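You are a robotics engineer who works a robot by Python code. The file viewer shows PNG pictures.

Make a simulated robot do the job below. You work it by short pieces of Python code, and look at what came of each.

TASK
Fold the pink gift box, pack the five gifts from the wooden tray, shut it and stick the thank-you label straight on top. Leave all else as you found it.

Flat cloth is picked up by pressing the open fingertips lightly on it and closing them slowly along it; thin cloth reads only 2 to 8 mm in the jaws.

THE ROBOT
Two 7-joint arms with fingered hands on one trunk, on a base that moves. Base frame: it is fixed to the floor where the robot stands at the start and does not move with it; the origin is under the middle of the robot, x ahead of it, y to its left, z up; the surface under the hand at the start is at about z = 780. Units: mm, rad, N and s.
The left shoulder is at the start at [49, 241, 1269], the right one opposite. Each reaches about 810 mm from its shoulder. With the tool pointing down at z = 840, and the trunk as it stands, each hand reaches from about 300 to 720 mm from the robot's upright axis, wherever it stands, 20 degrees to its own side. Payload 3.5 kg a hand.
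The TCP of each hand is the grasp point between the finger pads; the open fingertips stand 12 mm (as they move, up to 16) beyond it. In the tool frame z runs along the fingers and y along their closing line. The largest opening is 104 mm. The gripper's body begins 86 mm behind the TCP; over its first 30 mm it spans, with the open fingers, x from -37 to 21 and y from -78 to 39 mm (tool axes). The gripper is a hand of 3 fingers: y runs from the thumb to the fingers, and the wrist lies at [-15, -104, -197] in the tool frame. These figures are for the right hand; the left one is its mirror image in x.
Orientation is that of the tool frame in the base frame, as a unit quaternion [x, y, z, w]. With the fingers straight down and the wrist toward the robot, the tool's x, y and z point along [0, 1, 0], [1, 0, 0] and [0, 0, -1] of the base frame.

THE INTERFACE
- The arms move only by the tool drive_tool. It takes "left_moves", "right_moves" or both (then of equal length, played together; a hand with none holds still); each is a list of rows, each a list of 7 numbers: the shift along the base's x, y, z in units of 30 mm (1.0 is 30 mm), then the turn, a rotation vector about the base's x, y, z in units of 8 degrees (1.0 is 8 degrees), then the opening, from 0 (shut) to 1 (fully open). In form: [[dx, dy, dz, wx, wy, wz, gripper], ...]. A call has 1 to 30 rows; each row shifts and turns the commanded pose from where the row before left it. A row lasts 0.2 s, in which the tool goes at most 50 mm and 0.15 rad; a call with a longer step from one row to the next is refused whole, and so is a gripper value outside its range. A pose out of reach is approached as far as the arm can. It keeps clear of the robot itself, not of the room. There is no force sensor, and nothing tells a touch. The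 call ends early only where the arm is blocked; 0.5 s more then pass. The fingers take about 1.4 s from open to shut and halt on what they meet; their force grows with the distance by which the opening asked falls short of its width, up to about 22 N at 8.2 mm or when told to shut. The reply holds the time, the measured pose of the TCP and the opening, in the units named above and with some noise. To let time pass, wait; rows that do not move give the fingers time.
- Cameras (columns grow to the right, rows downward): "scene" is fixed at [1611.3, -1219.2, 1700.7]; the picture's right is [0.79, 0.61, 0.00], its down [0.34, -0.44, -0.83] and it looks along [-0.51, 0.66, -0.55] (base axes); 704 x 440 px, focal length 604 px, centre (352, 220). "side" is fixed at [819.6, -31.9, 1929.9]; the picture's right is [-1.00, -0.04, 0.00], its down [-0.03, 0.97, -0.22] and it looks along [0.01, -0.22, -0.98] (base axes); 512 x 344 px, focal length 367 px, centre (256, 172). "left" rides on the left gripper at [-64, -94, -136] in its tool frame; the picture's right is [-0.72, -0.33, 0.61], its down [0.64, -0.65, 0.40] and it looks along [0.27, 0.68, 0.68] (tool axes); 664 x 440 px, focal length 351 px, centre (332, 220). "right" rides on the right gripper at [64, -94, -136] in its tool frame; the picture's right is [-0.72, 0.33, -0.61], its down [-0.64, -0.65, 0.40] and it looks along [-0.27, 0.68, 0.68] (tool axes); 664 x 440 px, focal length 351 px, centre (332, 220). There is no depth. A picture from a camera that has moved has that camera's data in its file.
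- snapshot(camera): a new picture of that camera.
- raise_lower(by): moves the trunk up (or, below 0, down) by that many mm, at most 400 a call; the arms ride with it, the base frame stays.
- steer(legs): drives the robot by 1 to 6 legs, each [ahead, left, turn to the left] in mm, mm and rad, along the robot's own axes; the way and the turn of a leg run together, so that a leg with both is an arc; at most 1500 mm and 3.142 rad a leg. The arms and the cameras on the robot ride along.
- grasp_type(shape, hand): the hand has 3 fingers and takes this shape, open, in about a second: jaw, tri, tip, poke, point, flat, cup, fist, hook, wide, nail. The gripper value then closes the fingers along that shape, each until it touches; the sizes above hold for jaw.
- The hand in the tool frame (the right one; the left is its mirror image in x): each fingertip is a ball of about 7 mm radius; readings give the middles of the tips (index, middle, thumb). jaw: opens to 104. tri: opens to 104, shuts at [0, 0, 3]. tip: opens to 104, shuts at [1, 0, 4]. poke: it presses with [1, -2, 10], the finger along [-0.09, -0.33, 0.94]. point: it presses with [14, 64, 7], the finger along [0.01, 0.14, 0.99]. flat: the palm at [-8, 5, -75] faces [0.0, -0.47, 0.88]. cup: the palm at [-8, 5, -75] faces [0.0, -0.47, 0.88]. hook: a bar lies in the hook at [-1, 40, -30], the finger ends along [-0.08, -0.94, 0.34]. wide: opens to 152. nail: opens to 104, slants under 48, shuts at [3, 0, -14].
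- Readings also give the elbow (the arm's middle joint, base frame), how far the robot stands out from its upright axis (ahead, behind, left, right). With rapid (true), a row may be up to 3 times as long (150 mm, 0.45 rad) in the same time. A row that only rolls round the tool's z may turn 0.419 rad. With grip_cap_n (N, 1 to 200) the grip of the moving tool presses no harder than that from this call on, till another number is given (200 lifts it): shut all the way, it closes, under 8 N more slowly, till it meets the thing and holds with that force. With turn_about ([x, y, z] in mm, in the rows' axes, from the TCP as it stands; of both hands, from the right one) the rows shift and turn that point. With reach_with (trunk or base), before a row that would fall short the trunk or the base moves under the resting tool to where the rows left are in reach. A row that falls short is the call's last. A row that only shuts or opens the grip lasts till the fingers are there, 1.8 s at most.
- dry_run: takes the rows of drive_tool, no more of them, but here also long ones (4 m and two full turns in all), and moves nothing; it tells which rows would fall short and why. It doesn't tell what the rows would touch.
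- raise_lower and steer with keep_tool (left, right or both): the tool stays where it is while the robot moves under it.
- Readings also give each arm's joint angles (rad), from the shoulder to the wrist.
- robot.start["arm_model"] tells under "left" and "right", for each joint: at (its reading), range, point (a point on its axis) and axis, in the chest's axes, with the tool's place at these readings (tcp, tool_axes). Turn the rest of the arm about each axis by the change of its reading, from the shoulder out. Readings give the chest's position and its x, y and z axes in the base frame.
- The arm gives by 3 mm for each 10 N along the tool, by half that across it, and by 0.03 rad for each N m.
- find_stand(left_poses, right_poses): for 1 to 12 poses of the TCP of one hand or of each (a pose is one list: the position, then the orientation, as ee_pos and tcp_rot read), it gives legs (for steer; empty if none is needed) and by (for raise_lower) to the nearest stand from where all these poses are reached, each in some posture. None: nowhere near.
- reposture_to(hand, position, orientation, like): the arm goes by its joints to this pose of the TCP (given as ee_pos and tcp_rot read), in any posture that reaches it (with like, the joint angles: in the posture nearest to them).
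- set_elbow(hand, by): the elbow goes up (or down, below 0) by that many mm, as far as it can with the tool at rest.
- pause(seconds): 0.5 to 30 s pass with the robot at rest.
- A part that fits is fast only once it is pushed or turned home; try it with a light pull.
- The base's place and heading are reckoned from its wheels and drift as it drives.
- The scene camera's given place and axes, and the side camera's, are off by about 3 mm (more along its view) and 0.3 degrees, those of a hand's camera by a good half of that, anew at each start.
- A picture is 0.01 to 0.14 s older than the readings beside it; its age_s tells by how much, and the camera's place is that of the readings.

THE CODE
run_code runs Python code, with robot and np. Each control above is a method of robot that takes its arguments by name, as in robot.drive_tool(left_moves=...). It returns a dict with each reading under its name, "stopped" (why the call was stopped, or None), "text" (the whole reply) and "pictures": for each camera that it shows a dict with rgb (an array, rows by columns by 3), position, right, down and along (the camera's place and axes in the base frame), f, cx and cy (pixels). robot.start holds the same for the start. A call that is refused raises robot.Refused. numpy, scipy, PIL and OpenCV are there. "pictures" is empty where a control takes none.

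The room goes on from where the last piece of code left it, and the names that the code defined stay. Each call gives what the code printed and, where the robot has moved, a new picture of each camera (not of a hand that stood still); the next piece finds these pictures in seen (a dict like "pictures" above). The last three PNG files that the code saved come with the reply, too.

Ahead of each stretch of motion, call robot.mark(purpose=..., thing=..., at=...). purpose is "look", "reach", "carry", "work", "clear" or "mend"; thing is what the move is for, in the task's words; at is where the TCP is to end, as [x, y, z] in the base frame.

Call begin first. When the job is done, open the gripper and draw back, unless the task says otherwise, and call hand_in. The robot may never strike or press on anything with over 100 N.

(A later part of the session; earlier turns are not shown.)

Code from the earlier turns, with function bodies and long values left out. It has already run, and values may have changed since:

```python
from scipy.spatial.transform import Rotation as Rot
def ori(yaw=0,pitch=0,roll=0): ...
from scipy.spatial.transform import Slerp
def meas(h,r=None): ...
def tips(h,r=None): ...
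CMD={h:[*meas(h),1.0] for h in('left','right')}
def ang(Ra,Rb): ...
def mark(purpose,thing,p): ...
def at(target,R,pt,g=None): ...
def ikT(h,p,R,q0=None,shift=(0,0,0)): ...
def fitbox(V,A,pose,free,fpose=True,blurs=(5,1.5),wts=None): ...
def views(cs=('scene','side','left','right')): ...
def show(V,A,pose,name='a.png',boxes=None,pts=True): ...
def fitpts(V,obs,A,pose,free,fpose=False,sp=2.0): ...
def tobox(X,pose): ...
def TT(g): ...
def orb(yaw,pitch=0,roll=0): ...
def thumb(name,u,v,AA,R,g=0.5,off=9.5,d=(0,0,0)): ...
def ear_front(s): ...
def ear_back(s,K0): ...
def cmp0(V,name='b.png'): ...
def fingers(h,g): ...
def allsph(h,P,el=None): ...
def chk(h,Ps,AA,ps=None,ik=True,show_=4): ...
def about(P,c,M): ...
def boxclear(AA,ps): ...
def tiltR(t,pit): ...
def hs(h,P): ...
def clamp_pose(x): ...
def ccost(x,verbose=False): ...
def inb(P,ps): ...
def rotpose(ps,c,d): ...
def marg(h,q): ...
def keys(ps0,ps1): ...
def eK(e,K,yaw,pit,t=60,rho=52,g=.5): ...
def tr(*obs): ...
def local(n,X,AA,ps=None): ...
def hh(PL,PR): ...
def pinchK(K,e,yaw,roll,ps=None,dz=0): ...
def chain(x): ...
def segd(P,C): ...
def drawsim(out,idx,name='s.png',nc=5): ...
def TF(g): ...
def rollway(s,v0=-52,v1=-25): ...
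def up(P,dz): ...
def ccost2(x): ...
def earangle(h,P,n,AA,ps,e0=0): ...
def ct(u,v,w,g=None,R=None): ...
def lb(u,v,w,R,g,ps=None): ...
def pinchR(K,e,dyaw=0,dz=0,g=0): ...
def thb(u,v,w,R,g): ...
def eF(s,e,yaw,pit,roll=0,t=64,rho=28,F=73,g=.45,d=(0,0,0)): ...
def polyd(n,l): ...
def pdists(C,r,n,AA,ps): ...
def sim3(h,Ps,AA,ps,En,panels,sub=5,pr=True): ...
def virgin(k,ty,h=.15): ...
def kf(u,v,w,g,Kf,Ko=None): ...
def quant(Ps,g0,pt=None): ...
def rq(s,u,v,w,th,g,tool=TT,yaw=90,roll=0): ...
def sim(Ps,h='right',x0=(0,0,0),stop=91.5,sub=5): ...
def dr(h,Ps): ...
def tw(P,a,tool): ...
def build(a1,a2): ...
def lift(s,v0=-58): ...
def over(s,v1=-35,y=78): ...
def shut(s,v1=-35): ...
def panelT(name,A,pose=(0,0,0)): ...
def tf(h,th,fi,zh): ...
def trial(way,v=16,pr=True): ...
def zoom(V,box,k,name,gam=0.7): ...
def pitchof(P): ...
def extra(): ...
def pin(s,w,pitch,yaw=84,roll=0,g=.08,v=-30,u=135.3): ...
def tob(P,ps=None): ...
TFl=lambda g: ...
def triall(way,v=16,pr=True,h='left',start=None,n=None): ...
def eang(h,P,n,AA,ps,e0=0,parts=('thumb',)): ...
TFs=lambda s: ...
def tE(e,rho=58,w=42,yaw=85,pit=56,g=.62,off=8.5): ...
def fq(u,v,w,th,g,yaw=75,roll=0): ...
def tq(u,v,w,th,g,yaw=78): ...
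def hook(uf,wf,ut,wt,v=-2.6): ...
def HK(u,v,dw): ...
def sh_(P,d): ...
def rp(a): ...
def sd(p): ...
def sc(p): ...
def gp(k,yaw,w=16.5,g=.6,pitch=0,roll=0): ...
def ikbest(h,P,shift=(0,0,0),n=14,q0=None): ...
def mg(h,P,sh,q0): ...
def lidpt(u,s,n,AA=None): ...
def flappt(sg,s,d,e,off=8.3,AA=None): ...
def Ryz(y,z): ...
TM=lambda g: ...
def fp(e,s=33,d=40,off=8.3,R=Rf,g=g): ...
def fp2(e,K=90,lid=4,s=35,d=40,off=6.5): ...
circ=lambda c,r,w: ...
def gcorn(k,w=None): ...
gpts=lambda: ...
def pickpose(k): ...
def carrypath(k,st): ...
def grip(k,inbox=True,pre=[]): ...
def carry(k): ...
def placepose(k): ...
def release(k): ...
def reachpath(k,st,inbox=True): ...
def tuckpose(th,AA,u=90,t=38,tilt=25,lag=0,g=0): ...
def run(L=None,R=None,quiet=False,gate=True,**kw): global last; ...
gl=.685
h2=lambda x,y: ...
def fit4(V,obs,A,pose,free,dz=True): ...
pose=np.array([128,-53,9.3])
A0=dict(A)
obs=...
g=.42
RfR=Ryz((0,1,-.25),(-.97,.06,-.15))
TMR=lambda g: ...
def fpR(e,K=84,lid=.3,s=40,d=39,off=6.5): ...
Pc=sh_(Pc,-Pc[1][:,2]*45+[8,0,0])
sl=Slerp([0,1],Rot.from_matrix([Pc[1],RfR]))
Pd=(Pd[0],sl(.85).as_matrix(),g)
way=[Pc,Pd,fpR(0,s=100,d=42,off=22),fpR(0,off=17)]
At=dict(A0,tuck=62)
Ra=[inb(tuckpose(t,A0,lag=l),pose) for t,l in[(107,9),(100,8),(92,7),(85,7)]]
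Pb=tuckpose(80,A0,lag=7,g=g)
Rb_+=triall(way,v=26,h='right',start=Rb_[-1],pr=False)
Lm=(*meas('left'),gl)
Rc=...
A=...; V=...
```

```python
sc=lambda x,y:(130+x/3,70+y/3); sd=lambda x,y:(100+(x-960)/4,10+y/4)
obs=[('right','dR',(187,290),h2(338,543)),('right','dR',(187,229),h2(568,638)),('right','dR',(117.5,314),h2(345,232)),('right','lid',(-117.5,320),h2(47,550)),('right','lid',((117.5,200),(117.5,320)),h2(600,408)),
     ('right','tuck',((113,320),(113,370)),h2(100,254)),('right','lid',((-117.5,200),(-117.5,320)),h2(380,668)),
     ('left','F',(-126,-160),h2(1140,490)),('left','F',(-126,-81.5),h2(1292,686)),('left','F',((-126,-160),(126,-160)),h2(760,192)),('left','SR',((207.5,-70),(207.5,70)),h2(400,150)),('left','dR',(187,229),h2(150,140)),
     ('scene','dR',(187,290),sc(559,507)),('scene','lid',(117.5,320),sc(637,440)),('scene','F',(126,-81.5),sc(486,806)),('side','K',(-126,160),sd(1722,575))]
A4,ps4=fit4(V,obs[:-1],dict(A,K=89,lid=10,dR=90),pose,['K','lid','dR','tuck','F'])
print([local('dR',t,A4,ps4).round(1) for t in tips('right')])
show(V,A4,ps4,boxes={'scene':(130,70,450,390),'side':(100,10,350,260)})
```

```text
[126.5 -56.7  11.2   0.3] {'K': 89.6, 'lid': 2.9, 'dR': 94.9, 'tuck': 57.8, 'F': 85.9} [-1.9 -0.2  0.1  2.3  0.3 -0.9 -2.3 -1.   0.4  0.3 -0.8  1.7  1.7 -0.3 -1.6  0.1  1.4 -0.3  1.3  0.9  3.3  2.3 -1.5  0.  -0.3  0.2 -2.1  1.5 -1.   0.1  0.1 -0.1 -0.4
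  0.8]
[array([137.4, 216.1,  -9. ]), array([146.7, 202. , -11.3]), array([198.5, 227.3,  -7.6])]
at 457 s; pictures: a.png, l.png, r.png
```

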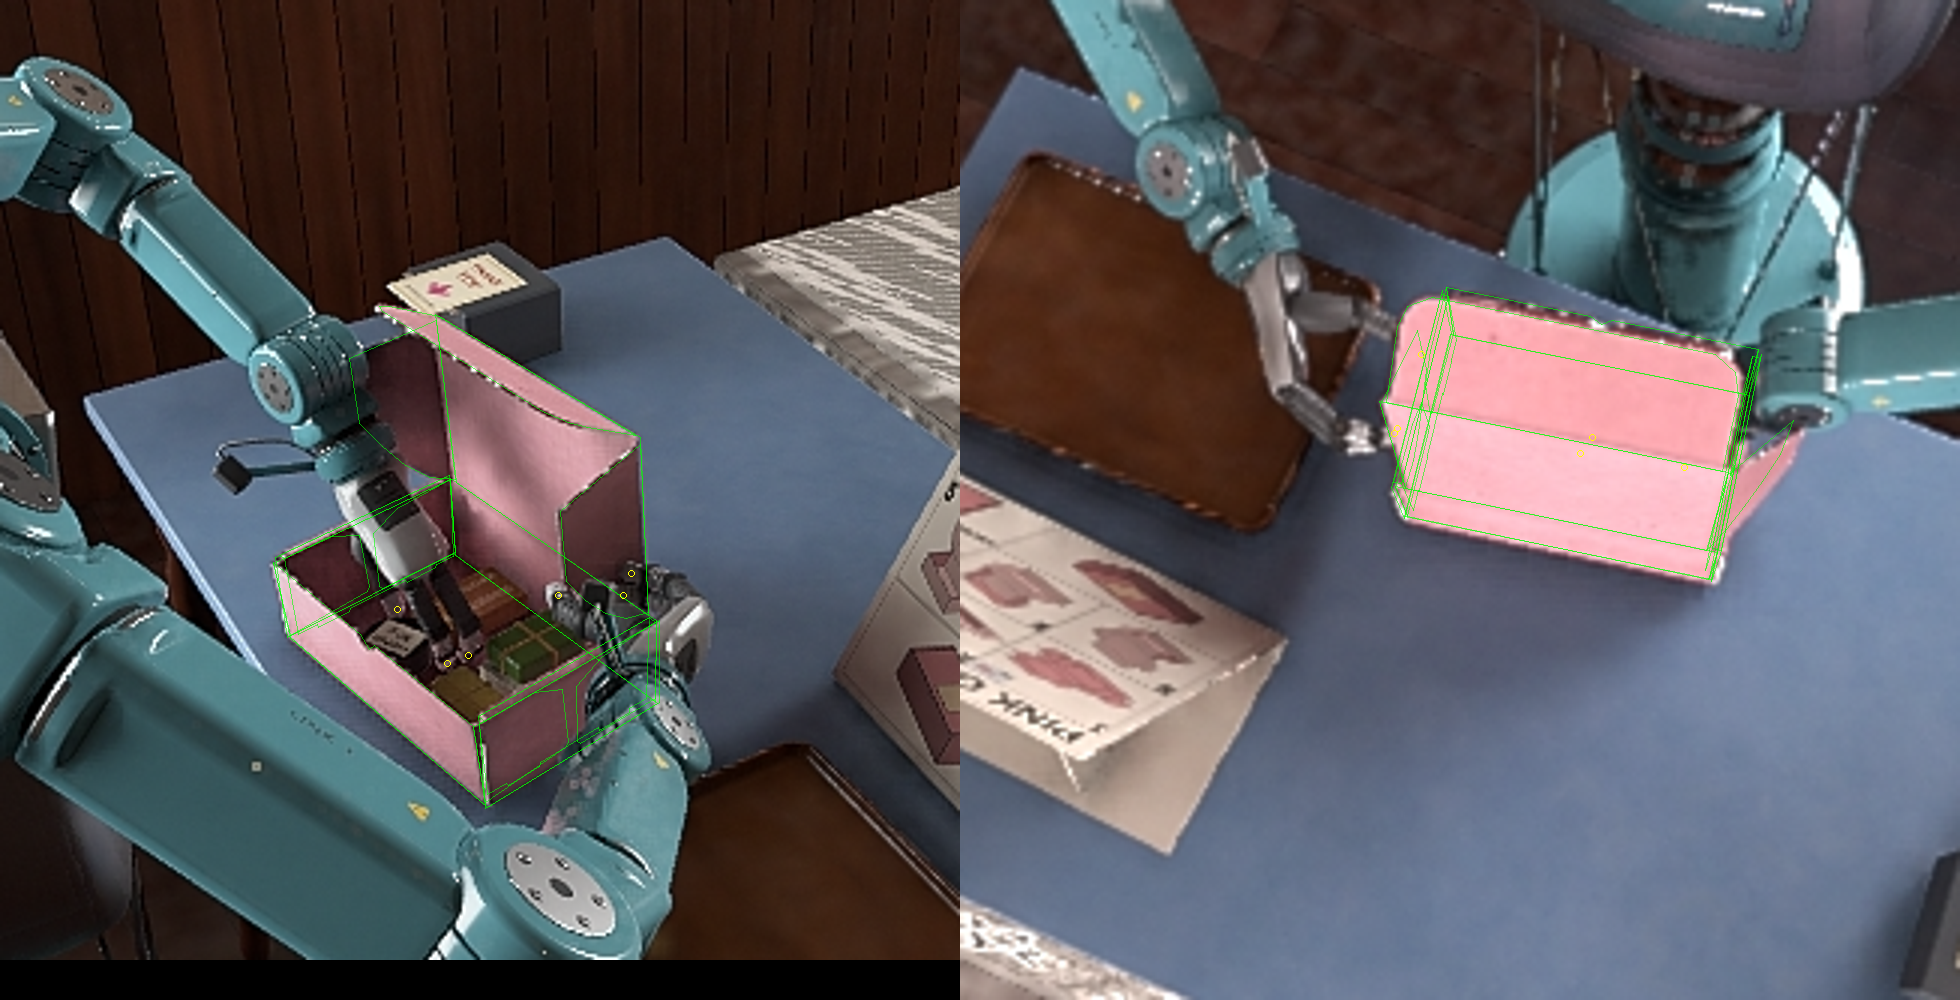

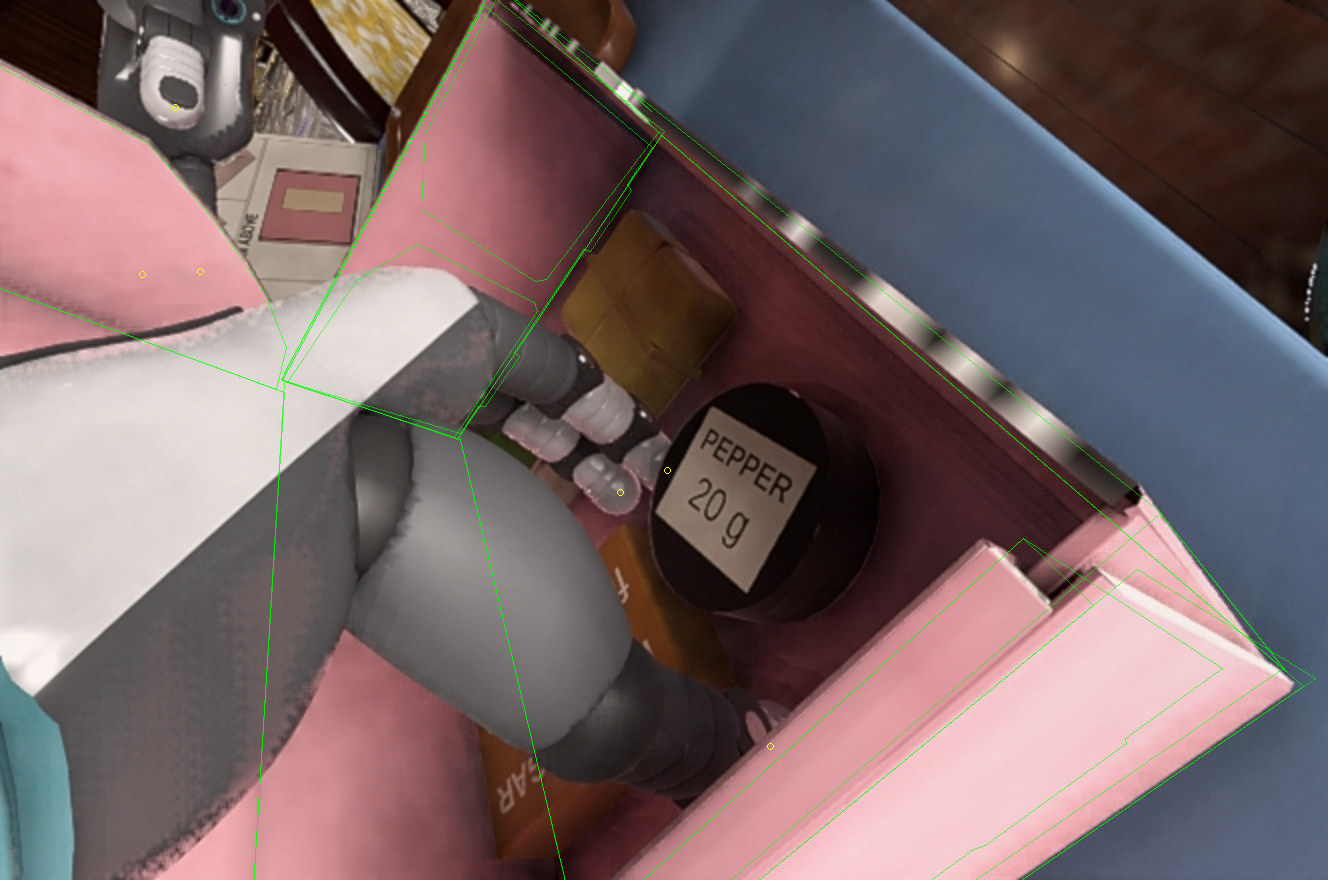

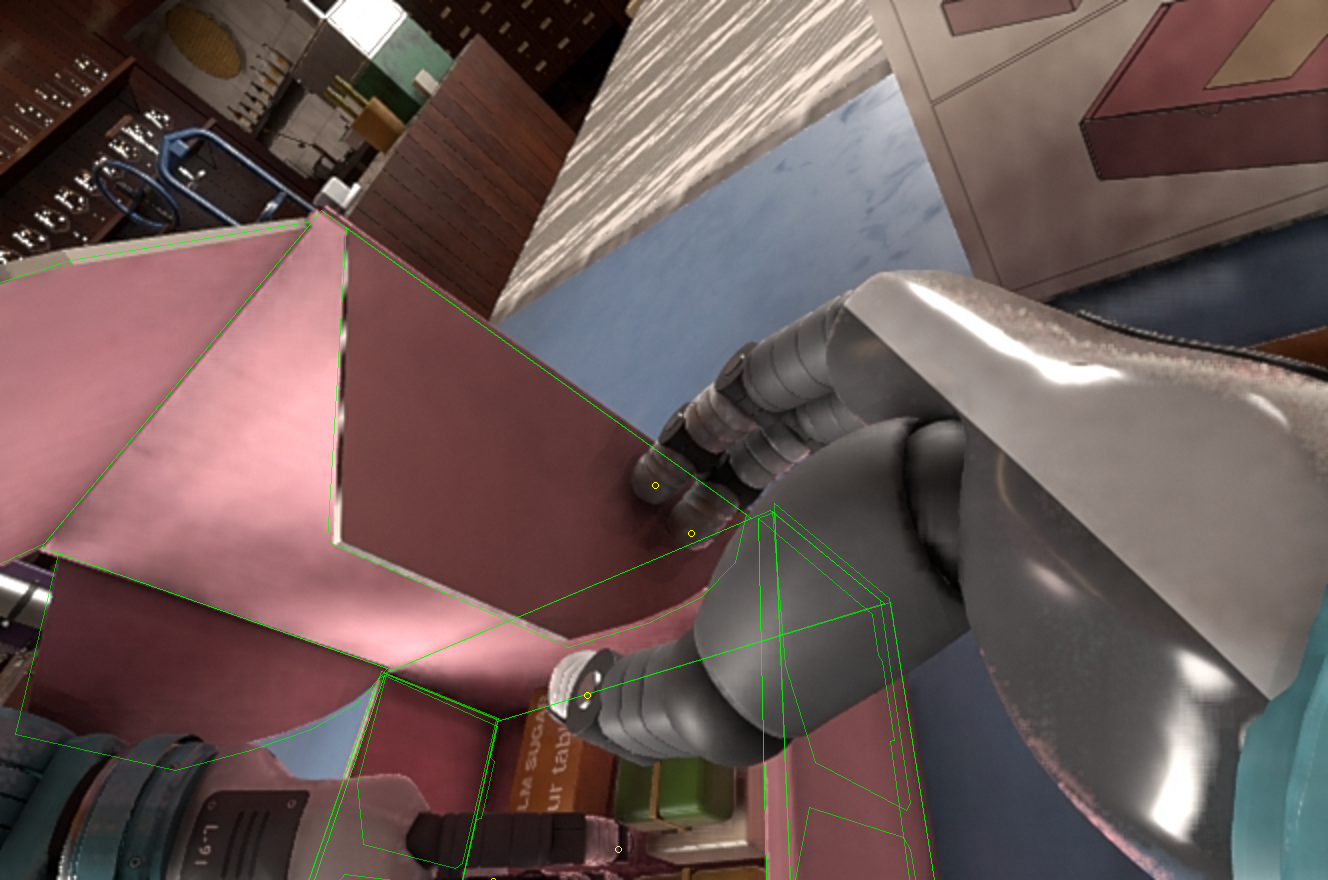

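```python
pose=ps4[:3].copy(); A=dict(A0,K=84,lid=1,tuck=60,dL=56,dR=52)
def lam(l,K=87,**kw): return dict(A,K=K,lid=180-l-K,**kw)   # l: lid angle above the horizontal, seen from the front
def cornerL(th,roll=25,du=38,rho=53,rise=20):
    d=np.array([du,rho*np.cos(np.radians(roll)),rho*np.sin(np.radians(roll))]); y=d/np.linalg.norm(d)
    z=np.array([1.,0,0]); z-=y*(z@y); z/=np.linalg.norm(z); x=np.cross(y,z); z=z*np.cos(np.radians(rise))+x*np.sin(np.radians(rise))
    return tf('left',th,np.array(th)+d,z)
def LP(l,e,K=87,s=84,d=38,off=7.5,**kw): return cornerL(flappt(-1,s,d,e,off,lam(l,K)),**kw)
gR=.42
def RP(l,e,K=87,s=84,d=40,off=6.5,R=None): return at(flappt(1,s,d,e,off,lam(l,K)),RfR if R is None else R,TMR(gR),gR)
print(LP(95,97,84)[1].round(2),LP(95,97,84)[2])
qL=qR=None
for l,e,K in[(95,56,84),(95,97,84),(75,97,87),(55,97,87),(35,97,87)]:
    AA=lam(l,K,dL=e,dR=e); a=inb(LP(l,e,K),pose); b=inb(RP(l,e,K),pose)
    qL,eL,_,el=ikT('left',a[0],a[1],qL); qR,eR,_,er=ikT('right',b[0],b[1],qR); print(l,e,'L',qL.round(2),round(eL),el.round(),'R',qR.round(2),round(eR))
    chk('left',[a,a],AA); chk('right',[b,b],AA)
    print('    Lfing',[local('lid',a[0]+a[1]@np.array([x,52*a[2]+7,4]),AA).round() for x in(-6,11)])
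```

```text
[[-0.28  0.58  0.76]
 [ 0.58  0.74 -0.35]
 [-0.77  0.34 -0.54]] 0.4857214321415526
95 56 L [ 0.57  0.71 -0.37  1.39  2.06 -1.1  -0.46] 0 [-250. -308.  237.] R [ 1.35  0.91 -1.85  1.71  0.73  0.27  2.15] 0
 chk left 2 ikerr 0 [('thumb', 'dL', -2, '@0'), ('fing', 'lid', 6, '@1'), ('fing', 'dL', 28, '@0')]
 chk right 2 ikerr 0 [('fing', 'dR', -2, '@1'), ('thumb', 'dR', 19, '@1')]
    Lfing [array([-105.,  274.,  -14.]), array([-109.,  262.,  -25.])]
95 97 L [ 0.5   0.56 -0.19  1.48  1.83 -1.17 -0.34] 0 [-217. -313.  207.] R [ 1.28  0.91 -1.76  1.79  0.91  0.18  1.92] 0
 chk left 2 ikerr 0 [('fing', 'lid', -5, '@1'), ('thumb', 'dL', -2, '@1'), ('palm', 'lid', 18, '@1')]
 chk right 2 ikerr 0 [('fing', 'dR', -5, '@0'), ('thumb', 'dR', 18, '@0')]
    Lfing [array([-80., 274.,  -3.]), array([-85., 262., -14.])]
75 97 L [ 0.36  0.52 -0.11  1.6   1.77 -1.18 -0.33] 0 [-210. -344.  189.] R [ 1.13  0.97 -1.67  1.87  0.95  0.15  1.78] 0
 chk left 2 ikerr 0 [('thumb', 'dL', -2, '@1'), ('fing', 'lid', 2, '@0'), ('palm', 'lid', 29, '@1')]
 chk right 2 ikerr 0 [('fing', 'dR', -5, '@1'), ('thumb', 'dR', 8, '@0')]
    Lfing [array([-80., 258., -11.]), array([-85., 243., -17.])]
55 97 L [ 0.27  0.49 -0.08  1.62  1.76 -1.18 -0.39] 0 [-203. -366.  178.] R [ 1.01  0.98 -1.61  1.87  0.93  0.18  1.72] 0
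 chk left 2 ikerr 0 [('thumb', 'dL', -2, '@1'), ('fing', 'lid', 4, '@0')]
 chk right 2 ikerr 0 [('fing', 'dR', -6, '@0'), ('thumb', 'dR', -3, '@1')]
    Lfing [array([-80., 240., -13.]), array([-85., 224., -13.])]
35 97 L [ 0.22  0.46 -0.07  1.58  1.75 -1.19 -0.48] 0 [-193. -378.  171.] R [ 0.92  0.95 -1.6   1.8   0.86  0.23  1.73] 0
 chk left 2 ikerr 0 [('fing', 'lid', -5, '@1'), ('thumb', 'dL', -2, '@1'), ('fing', 'dL', 29, '@0')]
 chk right 2 ikerr 0 [('fing', 'dR', -6, '@1'), ('thumb', 'dR', -4, '@0'), ('fing', 'rR', 2, '@1'), ('fing', 'SR', 13, '@0')]
    Lfing [array([-80., 223.,  -8.]), array([-85., 207.,  -3.])]
at 457 s; pictures: none, as the robot has not moved
```

```python
RfR2=Ryz((-.14,1,-.05),(-.97,-.05,-.2)); TIR=lambda g:[6,52*g+7,4.]
def RP(l,e,K=87,s=105,d=40,off=6.5): return at(flappt(1,s,d,e,off,lam(l,K)),RfR2,TIR(gR),gR)
def LP(l,e,K=87,s=90,d=38,off=7.5,roll=25): return cornerL(flappt(-1,s,d,e,off,lam(l,K)),roll=roll,du=42,rho=60)
for l,e,K in[(95,56,84),(95,97,84),(75,97,87),(55,97,87),(40,97,87)]:
    AA=lam(l,K,dL=e,dR=e); a=inb(LP(l,e,K),pose); b=inb(RP(l,e,K),pose); print(l,e)
    chk('left',[a,a],AA); chk('right',[b,b],AA)
    print('    Lfing',[local('lid',a[0]+a[1]@np.array([x,52*a[2]+7,4]),AA).round() for x in(-6,11)],'R',[local('dR',b[0]+b[1]@np.array([x,52*b[2]+7,4]),AA).round() for x in(6,-11)])
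Rb=tob(CMD['right'])
wayR=[sh_(Rb,(12,3,0)),sh_(Rb,(30,12,2)),sh_(RP(95,52,84,off=8),(22,0,-20)),sh_(RP(95,52,84,off=8),(14,2,0))]
R=triall(wayR,v=13,h='right'); chk('right',R[4:],A)
Lb=tob(CMD['left']); Lg=sh_(LP(95,56,84,off=9),(-16,3,0)); sl=Slerp([0,1],Rot.from_matrix([Lb[1],Lg[1]])); print(np.degrees(ang(Lb[1],Lg[1])))
wayL=[sh_(Lb,(0,0,50)),(np.array([-55,-25,125.]),Lb[1],gl),(np.array([-135,-45,165.]),sl(.35).as_matrix(),Lg[2]),(np.array([-205,0,180.]),sl(.8).as_matrix(),Lg[2]),sh_(Lg,(-38,-4,0)),Lg]
L=triall(wayL,v=32); chk('left',L,A); chk('left',L,dict(A,K=88,dL=50))
```

```text
95 56
 chk left 2 ikerr 0 [('thumb', 'dL', -2, '@1'), ('fing', 'lid', 12, '@0')]
 chk right 2 ikerr 0 [('fing', 'dR', -2, '@0'), ('thumb', 'dR', 21, '@1')]
    Lfing [array([-101.,  284.,  -21.]), array([-105.,  272.,  -31.])] R [array([158., 265.,  -7.]), array([159., 248., -10.])]
95 97
 chk left 2 ikerr 0 [('thumb', 'dL', -2, '@1'), ('fing', 'lid', 1, '@1'), ('palm', 'lid', 18, '@1')]
 chk right 2 ikerr 0 [('fing', 'dR', -2, '@0'), ('thumb', 'dR', 23, '@0')]
    Lfing [array([-76., 284.,  -9.]), array([-81., 272., -20.])] R [array([158., 265.,  -7.]), array([156., 248., -10.])]
75 97
 chk left 2 ikerr 0 [('thumb', 'dL', -2, '@1'), ('fing', 'lid', 9, '@0')]
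 chk right 2 ikerr 0 [('fing', 'dR', -2, '@1'), ('thumb', 'dR', 23, '@0')]
    Lfing [array([-76., 265., -18.]), array([-81., 250., -24.])] R [array([158., 265.,  -6.]), array([162., 249., -10.])]
55 97
 chk left 2 ikerr 0 [('thumb', 'dL', -2, '@1'), ('fing', 'lid', 11, '@0')]
 chk right 2 ikerr 0 [('fing', 'dR', -2, '@1'), ('thumb', 'dR', 17, '@0')]
    Lfing [array([-76., 245., -20.]), array([-81., 229., -20.])] R [array([158., 265.,  -6.]), array([167., 252., -11.])]
40 97
 chk left 2 ikerr 0 [('thumb', 'dL', -2, '@1'), ('fing', 'lid', 4, '@0'), ('thumb', 'lid', 28, '@1')]
 chk right 2 ikerr 0 [('fing', 'dR', -2, '@0'), ('fing', 'SR', 14, '@1'), ('thumb', 'dR', 16, '@0'), ('thumb', 'SR', 29, '@1')]
    Lfing [array([-76., 230., -16.]), array([-81., 214., -13.])] R [array([158., 265.,  -7.]), array([170., 255., -12.])]
7 [(0, -1.6, 0.7, 2.0), (0, -1.8, 0.5, 2.2), (0, -1.8, 0.4, 2.2)] (0, -1.8, 0.4, 2.2)
    every row is in reach
 chk right 3 ikerr 0 [('fing', 'dR', 12, '@2'), ('thumb', 'dR', 19, '@2')]
76.96755887421479
18 [(0, -1.5, 1.1, -0.4), (0, -1.2, 1.2, -0.3), (0, -0.9, 1.6, -0.4), (0, -0.3, 1.9, -0.6), (0, 0.1, 1.9, -0.5), (0, -0.0, 1.9, -0.4)] (0, -0.1, 1.8, -0.4)
    every row is in reach
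 chk left 18 ikerr 0 [('fing', 'dL', 6, '@13'), ('thumb', 'dL', 14, '@17'), ('wrist', 'dL', 18, '@0'), ('thumb', 'IL', 20, '@2'), ('thumb', 'rL', 22, '@1'), ('fing', 'lid', 22, '@17')]
 chk left 18 ikerr 0 [('fing', 'dL', -2, '@13'), ('wrist', 'dL', 10, '@0'), ('thumb', 'dL', 17, '@17'), ('fore', 'dL', 18, '@0'), ('wrist', 'tuck', 19, '@2'), ('thumb', 'IL', 20, '@2')]
at 457 s; pictures: scene, side
```

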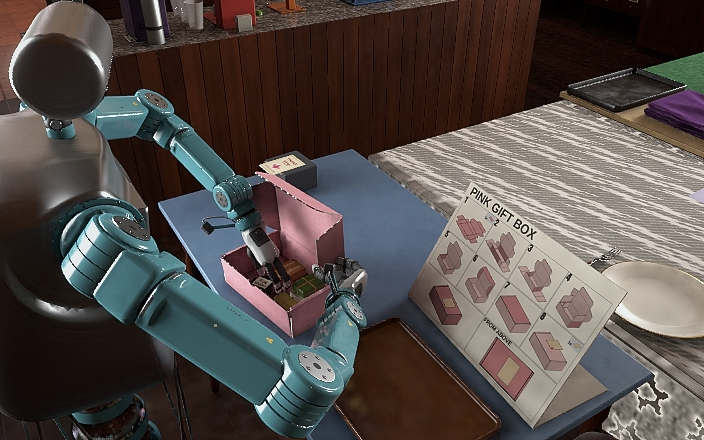

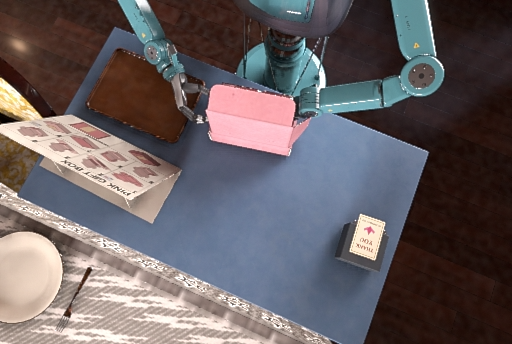

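```python
mark('reach','pink gift box (right dust flap)',R[-1][0])
if run(None,R):
    V=views(); A2,_=fitbox(V,A,pose,['K','lid','dL','dR','tuck'],fpose=False); show(V,A2,pose,boxes={'scene':(130,70,450,390),'side':(100,10,350,260)})
```

```text
right p [286.2  18.6 179.7] err [ 2.9 -2.2 -2.1] rot [-0.3 -0.6 -0.2] w 44.4 q [ 1.17  0.91 -1.58  1.51  0.08  0.51  2.5 ]
   tips [[274.5, 46.1, 184.1], [277.6, 46.4, 167.3], [290.8, -10.7, 179.3]] tool [[6.4, 29.3, 3.7], [-10.7, 29.5, 4.2], [-0.9, -29.5, 2.7]] elb [ 639. -247.  335.]
pose [126.5 -56.7  11.2] {'K': 88.4, 'lid': 4.4, 'F': 85.5, 'tuck': 58.0, 'eFL': 90.0, 'eFR': 90.0, 'eKR': 90.0, 'eKL': 90.0, 'dL': 51.6, 'dR': 50.1, 'SR': 90.0, 'tl': 0.0, 'rR': 85.0, 'IR': 95.0, 'SL': 90.0, 'tr': 0.0, 'rL': 85.0, 'IL': 95.0}
at 459 s; pictures: scene, right, side, a.png, l.png, r.png
```

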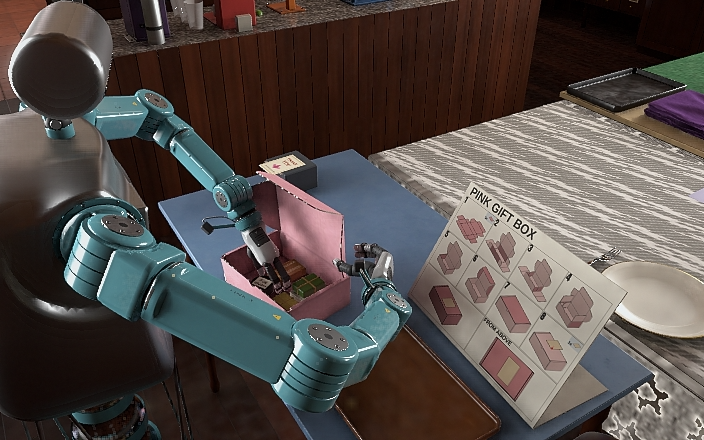

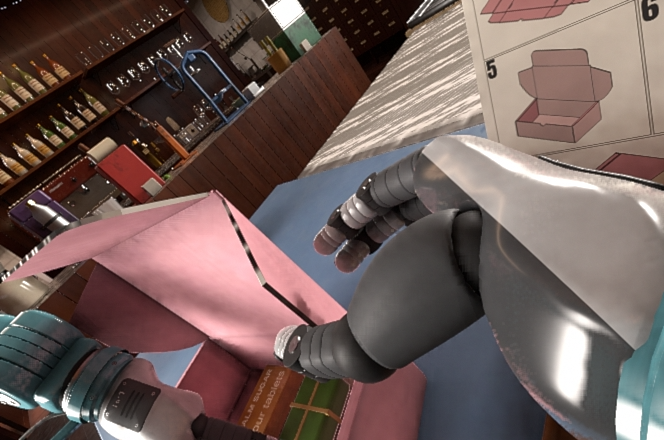

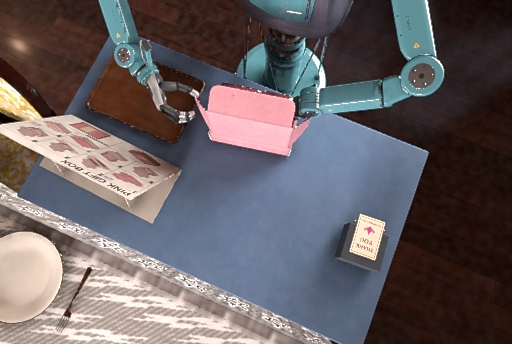

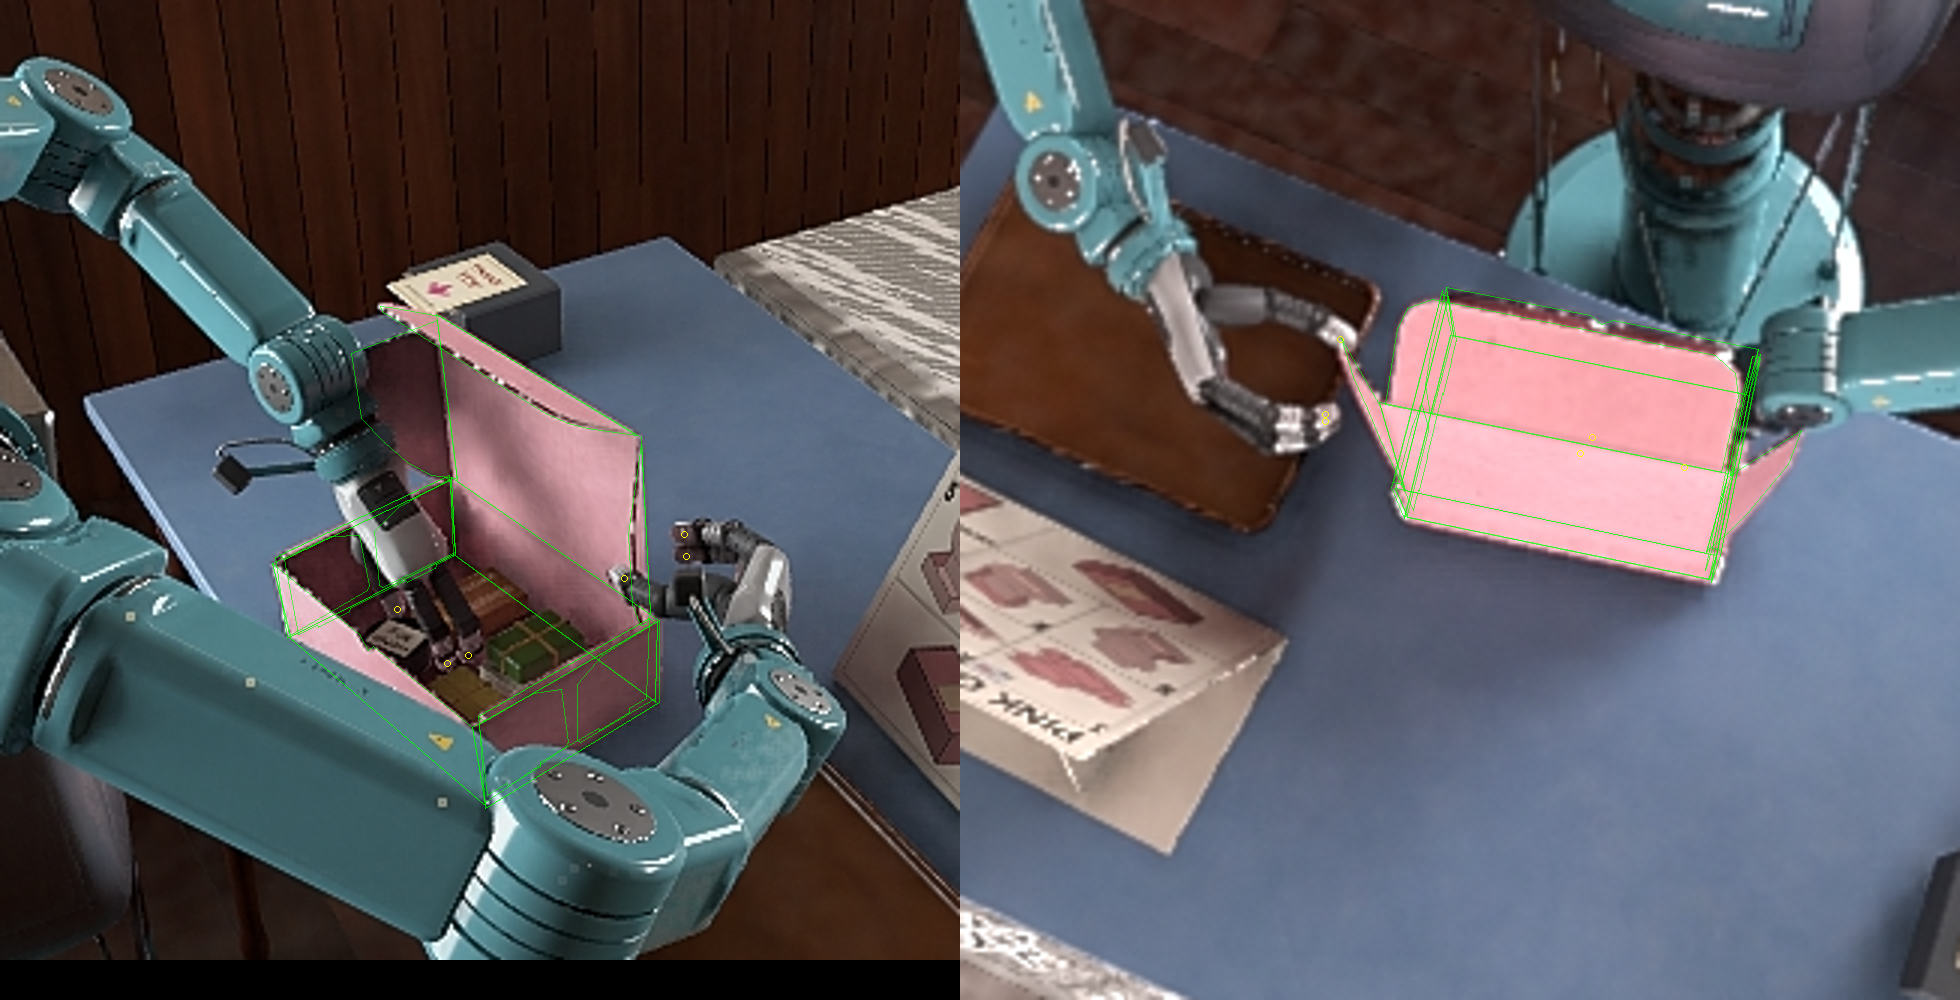

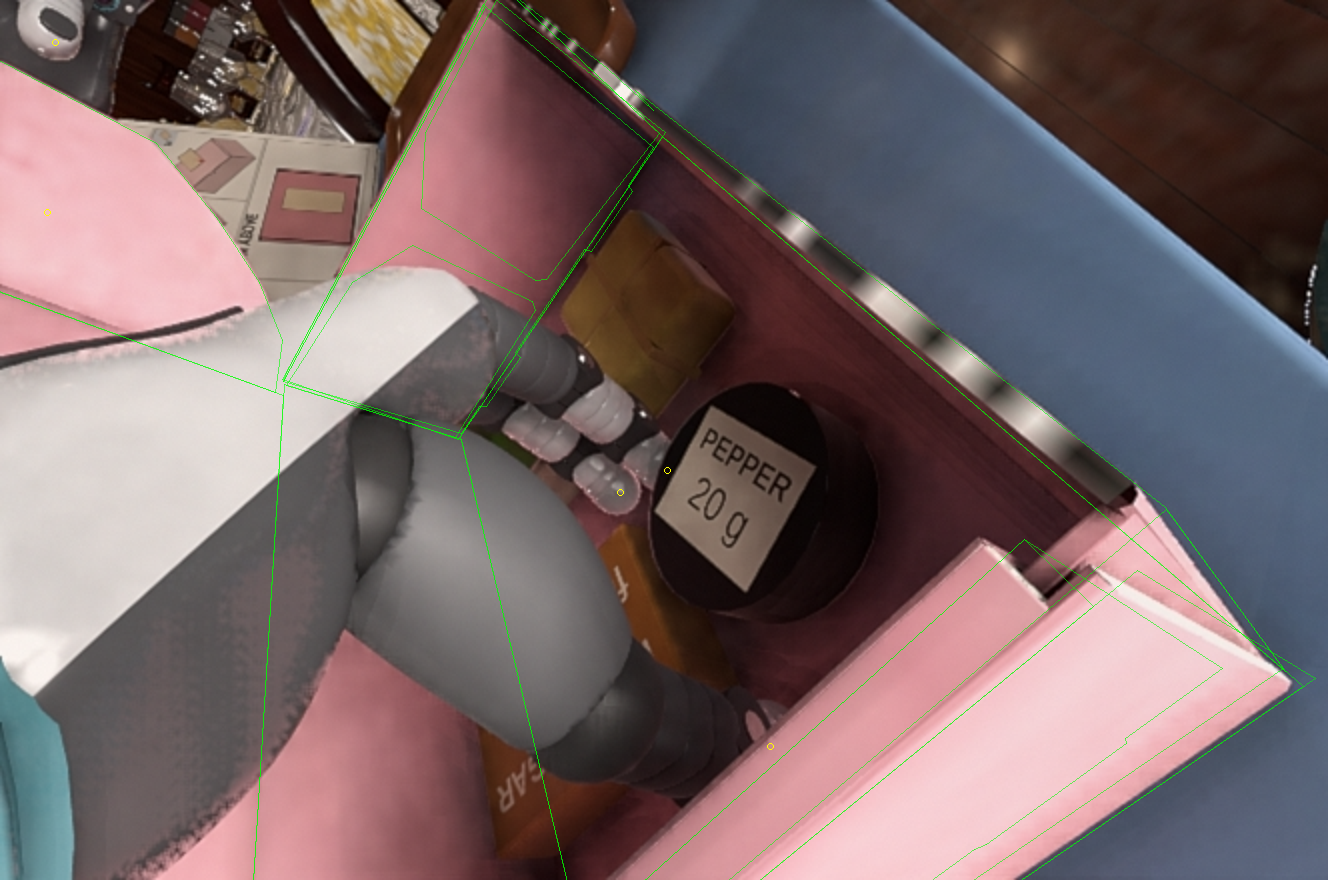

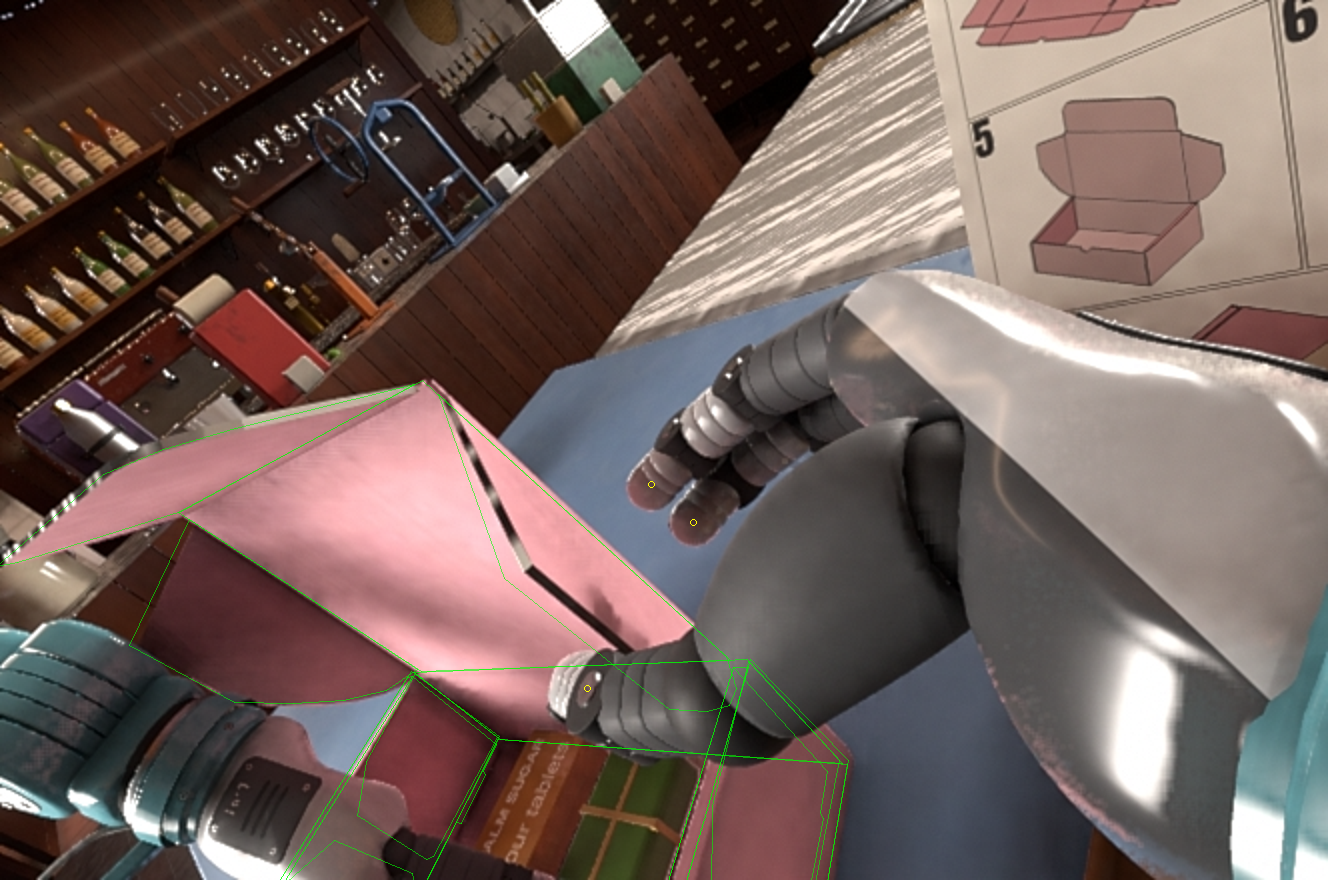

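```python
A=dict(A2,dR=47); L0_,K0_=180-A['K']-A['lid'],A['K']; print(L0_)
Lg=sh_(LP(L0_,55,K0_,off=9),(-14,3,0)); sl=Slerp([0,1],Rot.from_matrix([Lb[1],Lg[1]]))
wayL=[(Lb[0]+[0,-4,25],ori(-90,0,11),gl),(Lb[0]+[-1,-16,65],ori(-90,0,12),gl),(np.array([-58,-42,125.]),ori(-90,0,12),gl),(np.array([-145,-62,165.]),sl(.3).as_matrix(),Lg[2]),(np.array([-228,-25,180.]),sl(.75).as_matrix(),Lg[2]),sh_(Lg,(-50,-4,0)),Lg]
L=triall(wayL,v=32); chk('left',L,A); chk('left',L[2:],dict(A,dL=58)); chk('left',L[2:],dict(A,K=84,lid=2,dL=58))
Rm=(*meas('right'),gR); chk('right',[Rm,Rm],A); print([local('dR',t,A).round() for t in tips('right')])
```

```text
87.16824675013041
19 [(0, -1.5, 1.0, -0.2), (0, -1.2, 1.0, -0.2), (0, -1.0, 1.5, -0.4), (0, -0.4, 2.0, -0.7), (0, 0.2, 2.0, -0.6), (0, 0.0, 1.9, -0.5), (0, -0.1, 1.8, -0.4)] (0, -0.1, 1.8, -0.4)
    every row is in reach
 chk left 19 ikerr 0 [('thumb', 'dL', 10, '@18'), ('wrist', 'dL', 17, '@0'), ('fing', 'dL', 18, '@11'), ('thumb', 'IL', 19, '@2'), ('thumb', 'rL', 20, '@2'), ('fing', 'lid', 21, '@18')]
 chk left 17 ikerr 0 [('thumb', 'dL', 15, '@16'), ('fing', 'dL', 18, '@8'), ('thumb', 'IL', 21, '@0'), ('fing', 'lid', 21, '@16')]
 chk left 17 ikerr 0 [('fing', 'lid', 0, '@16'), ('thumb', 'dL', 6, '@16'), ('fing', 'dL', 11, '@16'), ('thumb', 'IL', 21, '@0')]
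 chk right 2 ikerr 0 [('thumb', 'dR', 6, '@1'), ('fing', 'dR', 22, '@1')]
[array([155., 265., -31.]), array([157., 248., -32.]), array([201., 263.,   6.])]
at 459 s; pictures: scene, side
```

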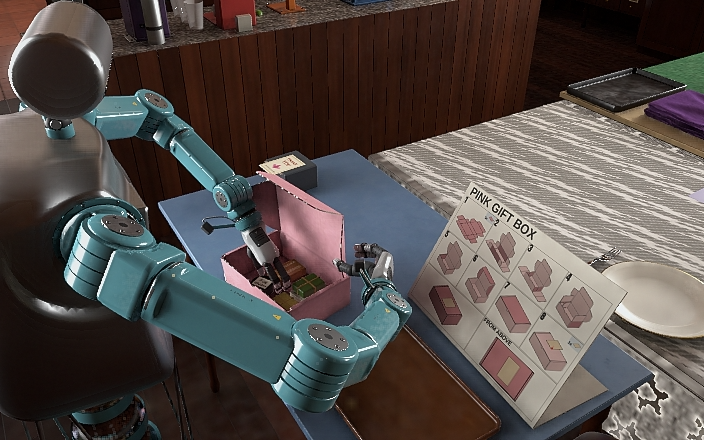

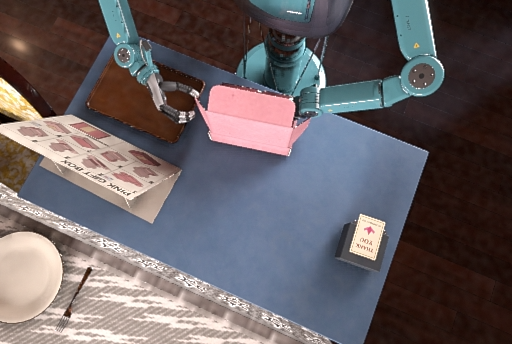

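```python
mark('reach','pink gift box (left dust flap)',L[-1][0])
if run(L,None):
    V=views(); A2,_=fitbox(V,A,pose,['K','lid','dL','dR','tuck'],fpose=False); show(V,A2,pose,boxes={'scene':(130,70,450,390),'side':(100,10,350,260)})
```

```text
left p [-26.5  -2.  183.1] err [ 2.5 -1.   0.6] rot [-0.1  0.4  0. ] w 58.3 q [ 0.78  1.   -0.9   1.47  2.57 -0.84 -0.71]
   tips [[-5.8, 24.4, 197.5], [-11.9, 33.5, 185.5], [-39.2, -34.2, 169.2]] tool [[-5.7, 35.8, 4.1], [10.5, 36.8, 3.9], [-0.7, -37.1, 3.2]] elb [-304. -309.  304.]
pose [126.5 -56.7  11.2] {'K': 87.0, 'lid': 6.1, 'F': 85.5, 'tuck': 56.6, 'eFL': 90.0, 'eFR': 90.0, 'eKR': 90.0, 'eKL': 90.0, 'dL': 52.9, 'dR': 47.6, 'SR': 90.0, 'tl': 0.0, 'rR': 85.0, 'IR': 95.0, 'SL': 90.0, 'tr': 0.0, 'rL': 85.0, 'IL': 95.0}
at 463 s; pictures: scene, left, side, a.png, l.png, r.png
```

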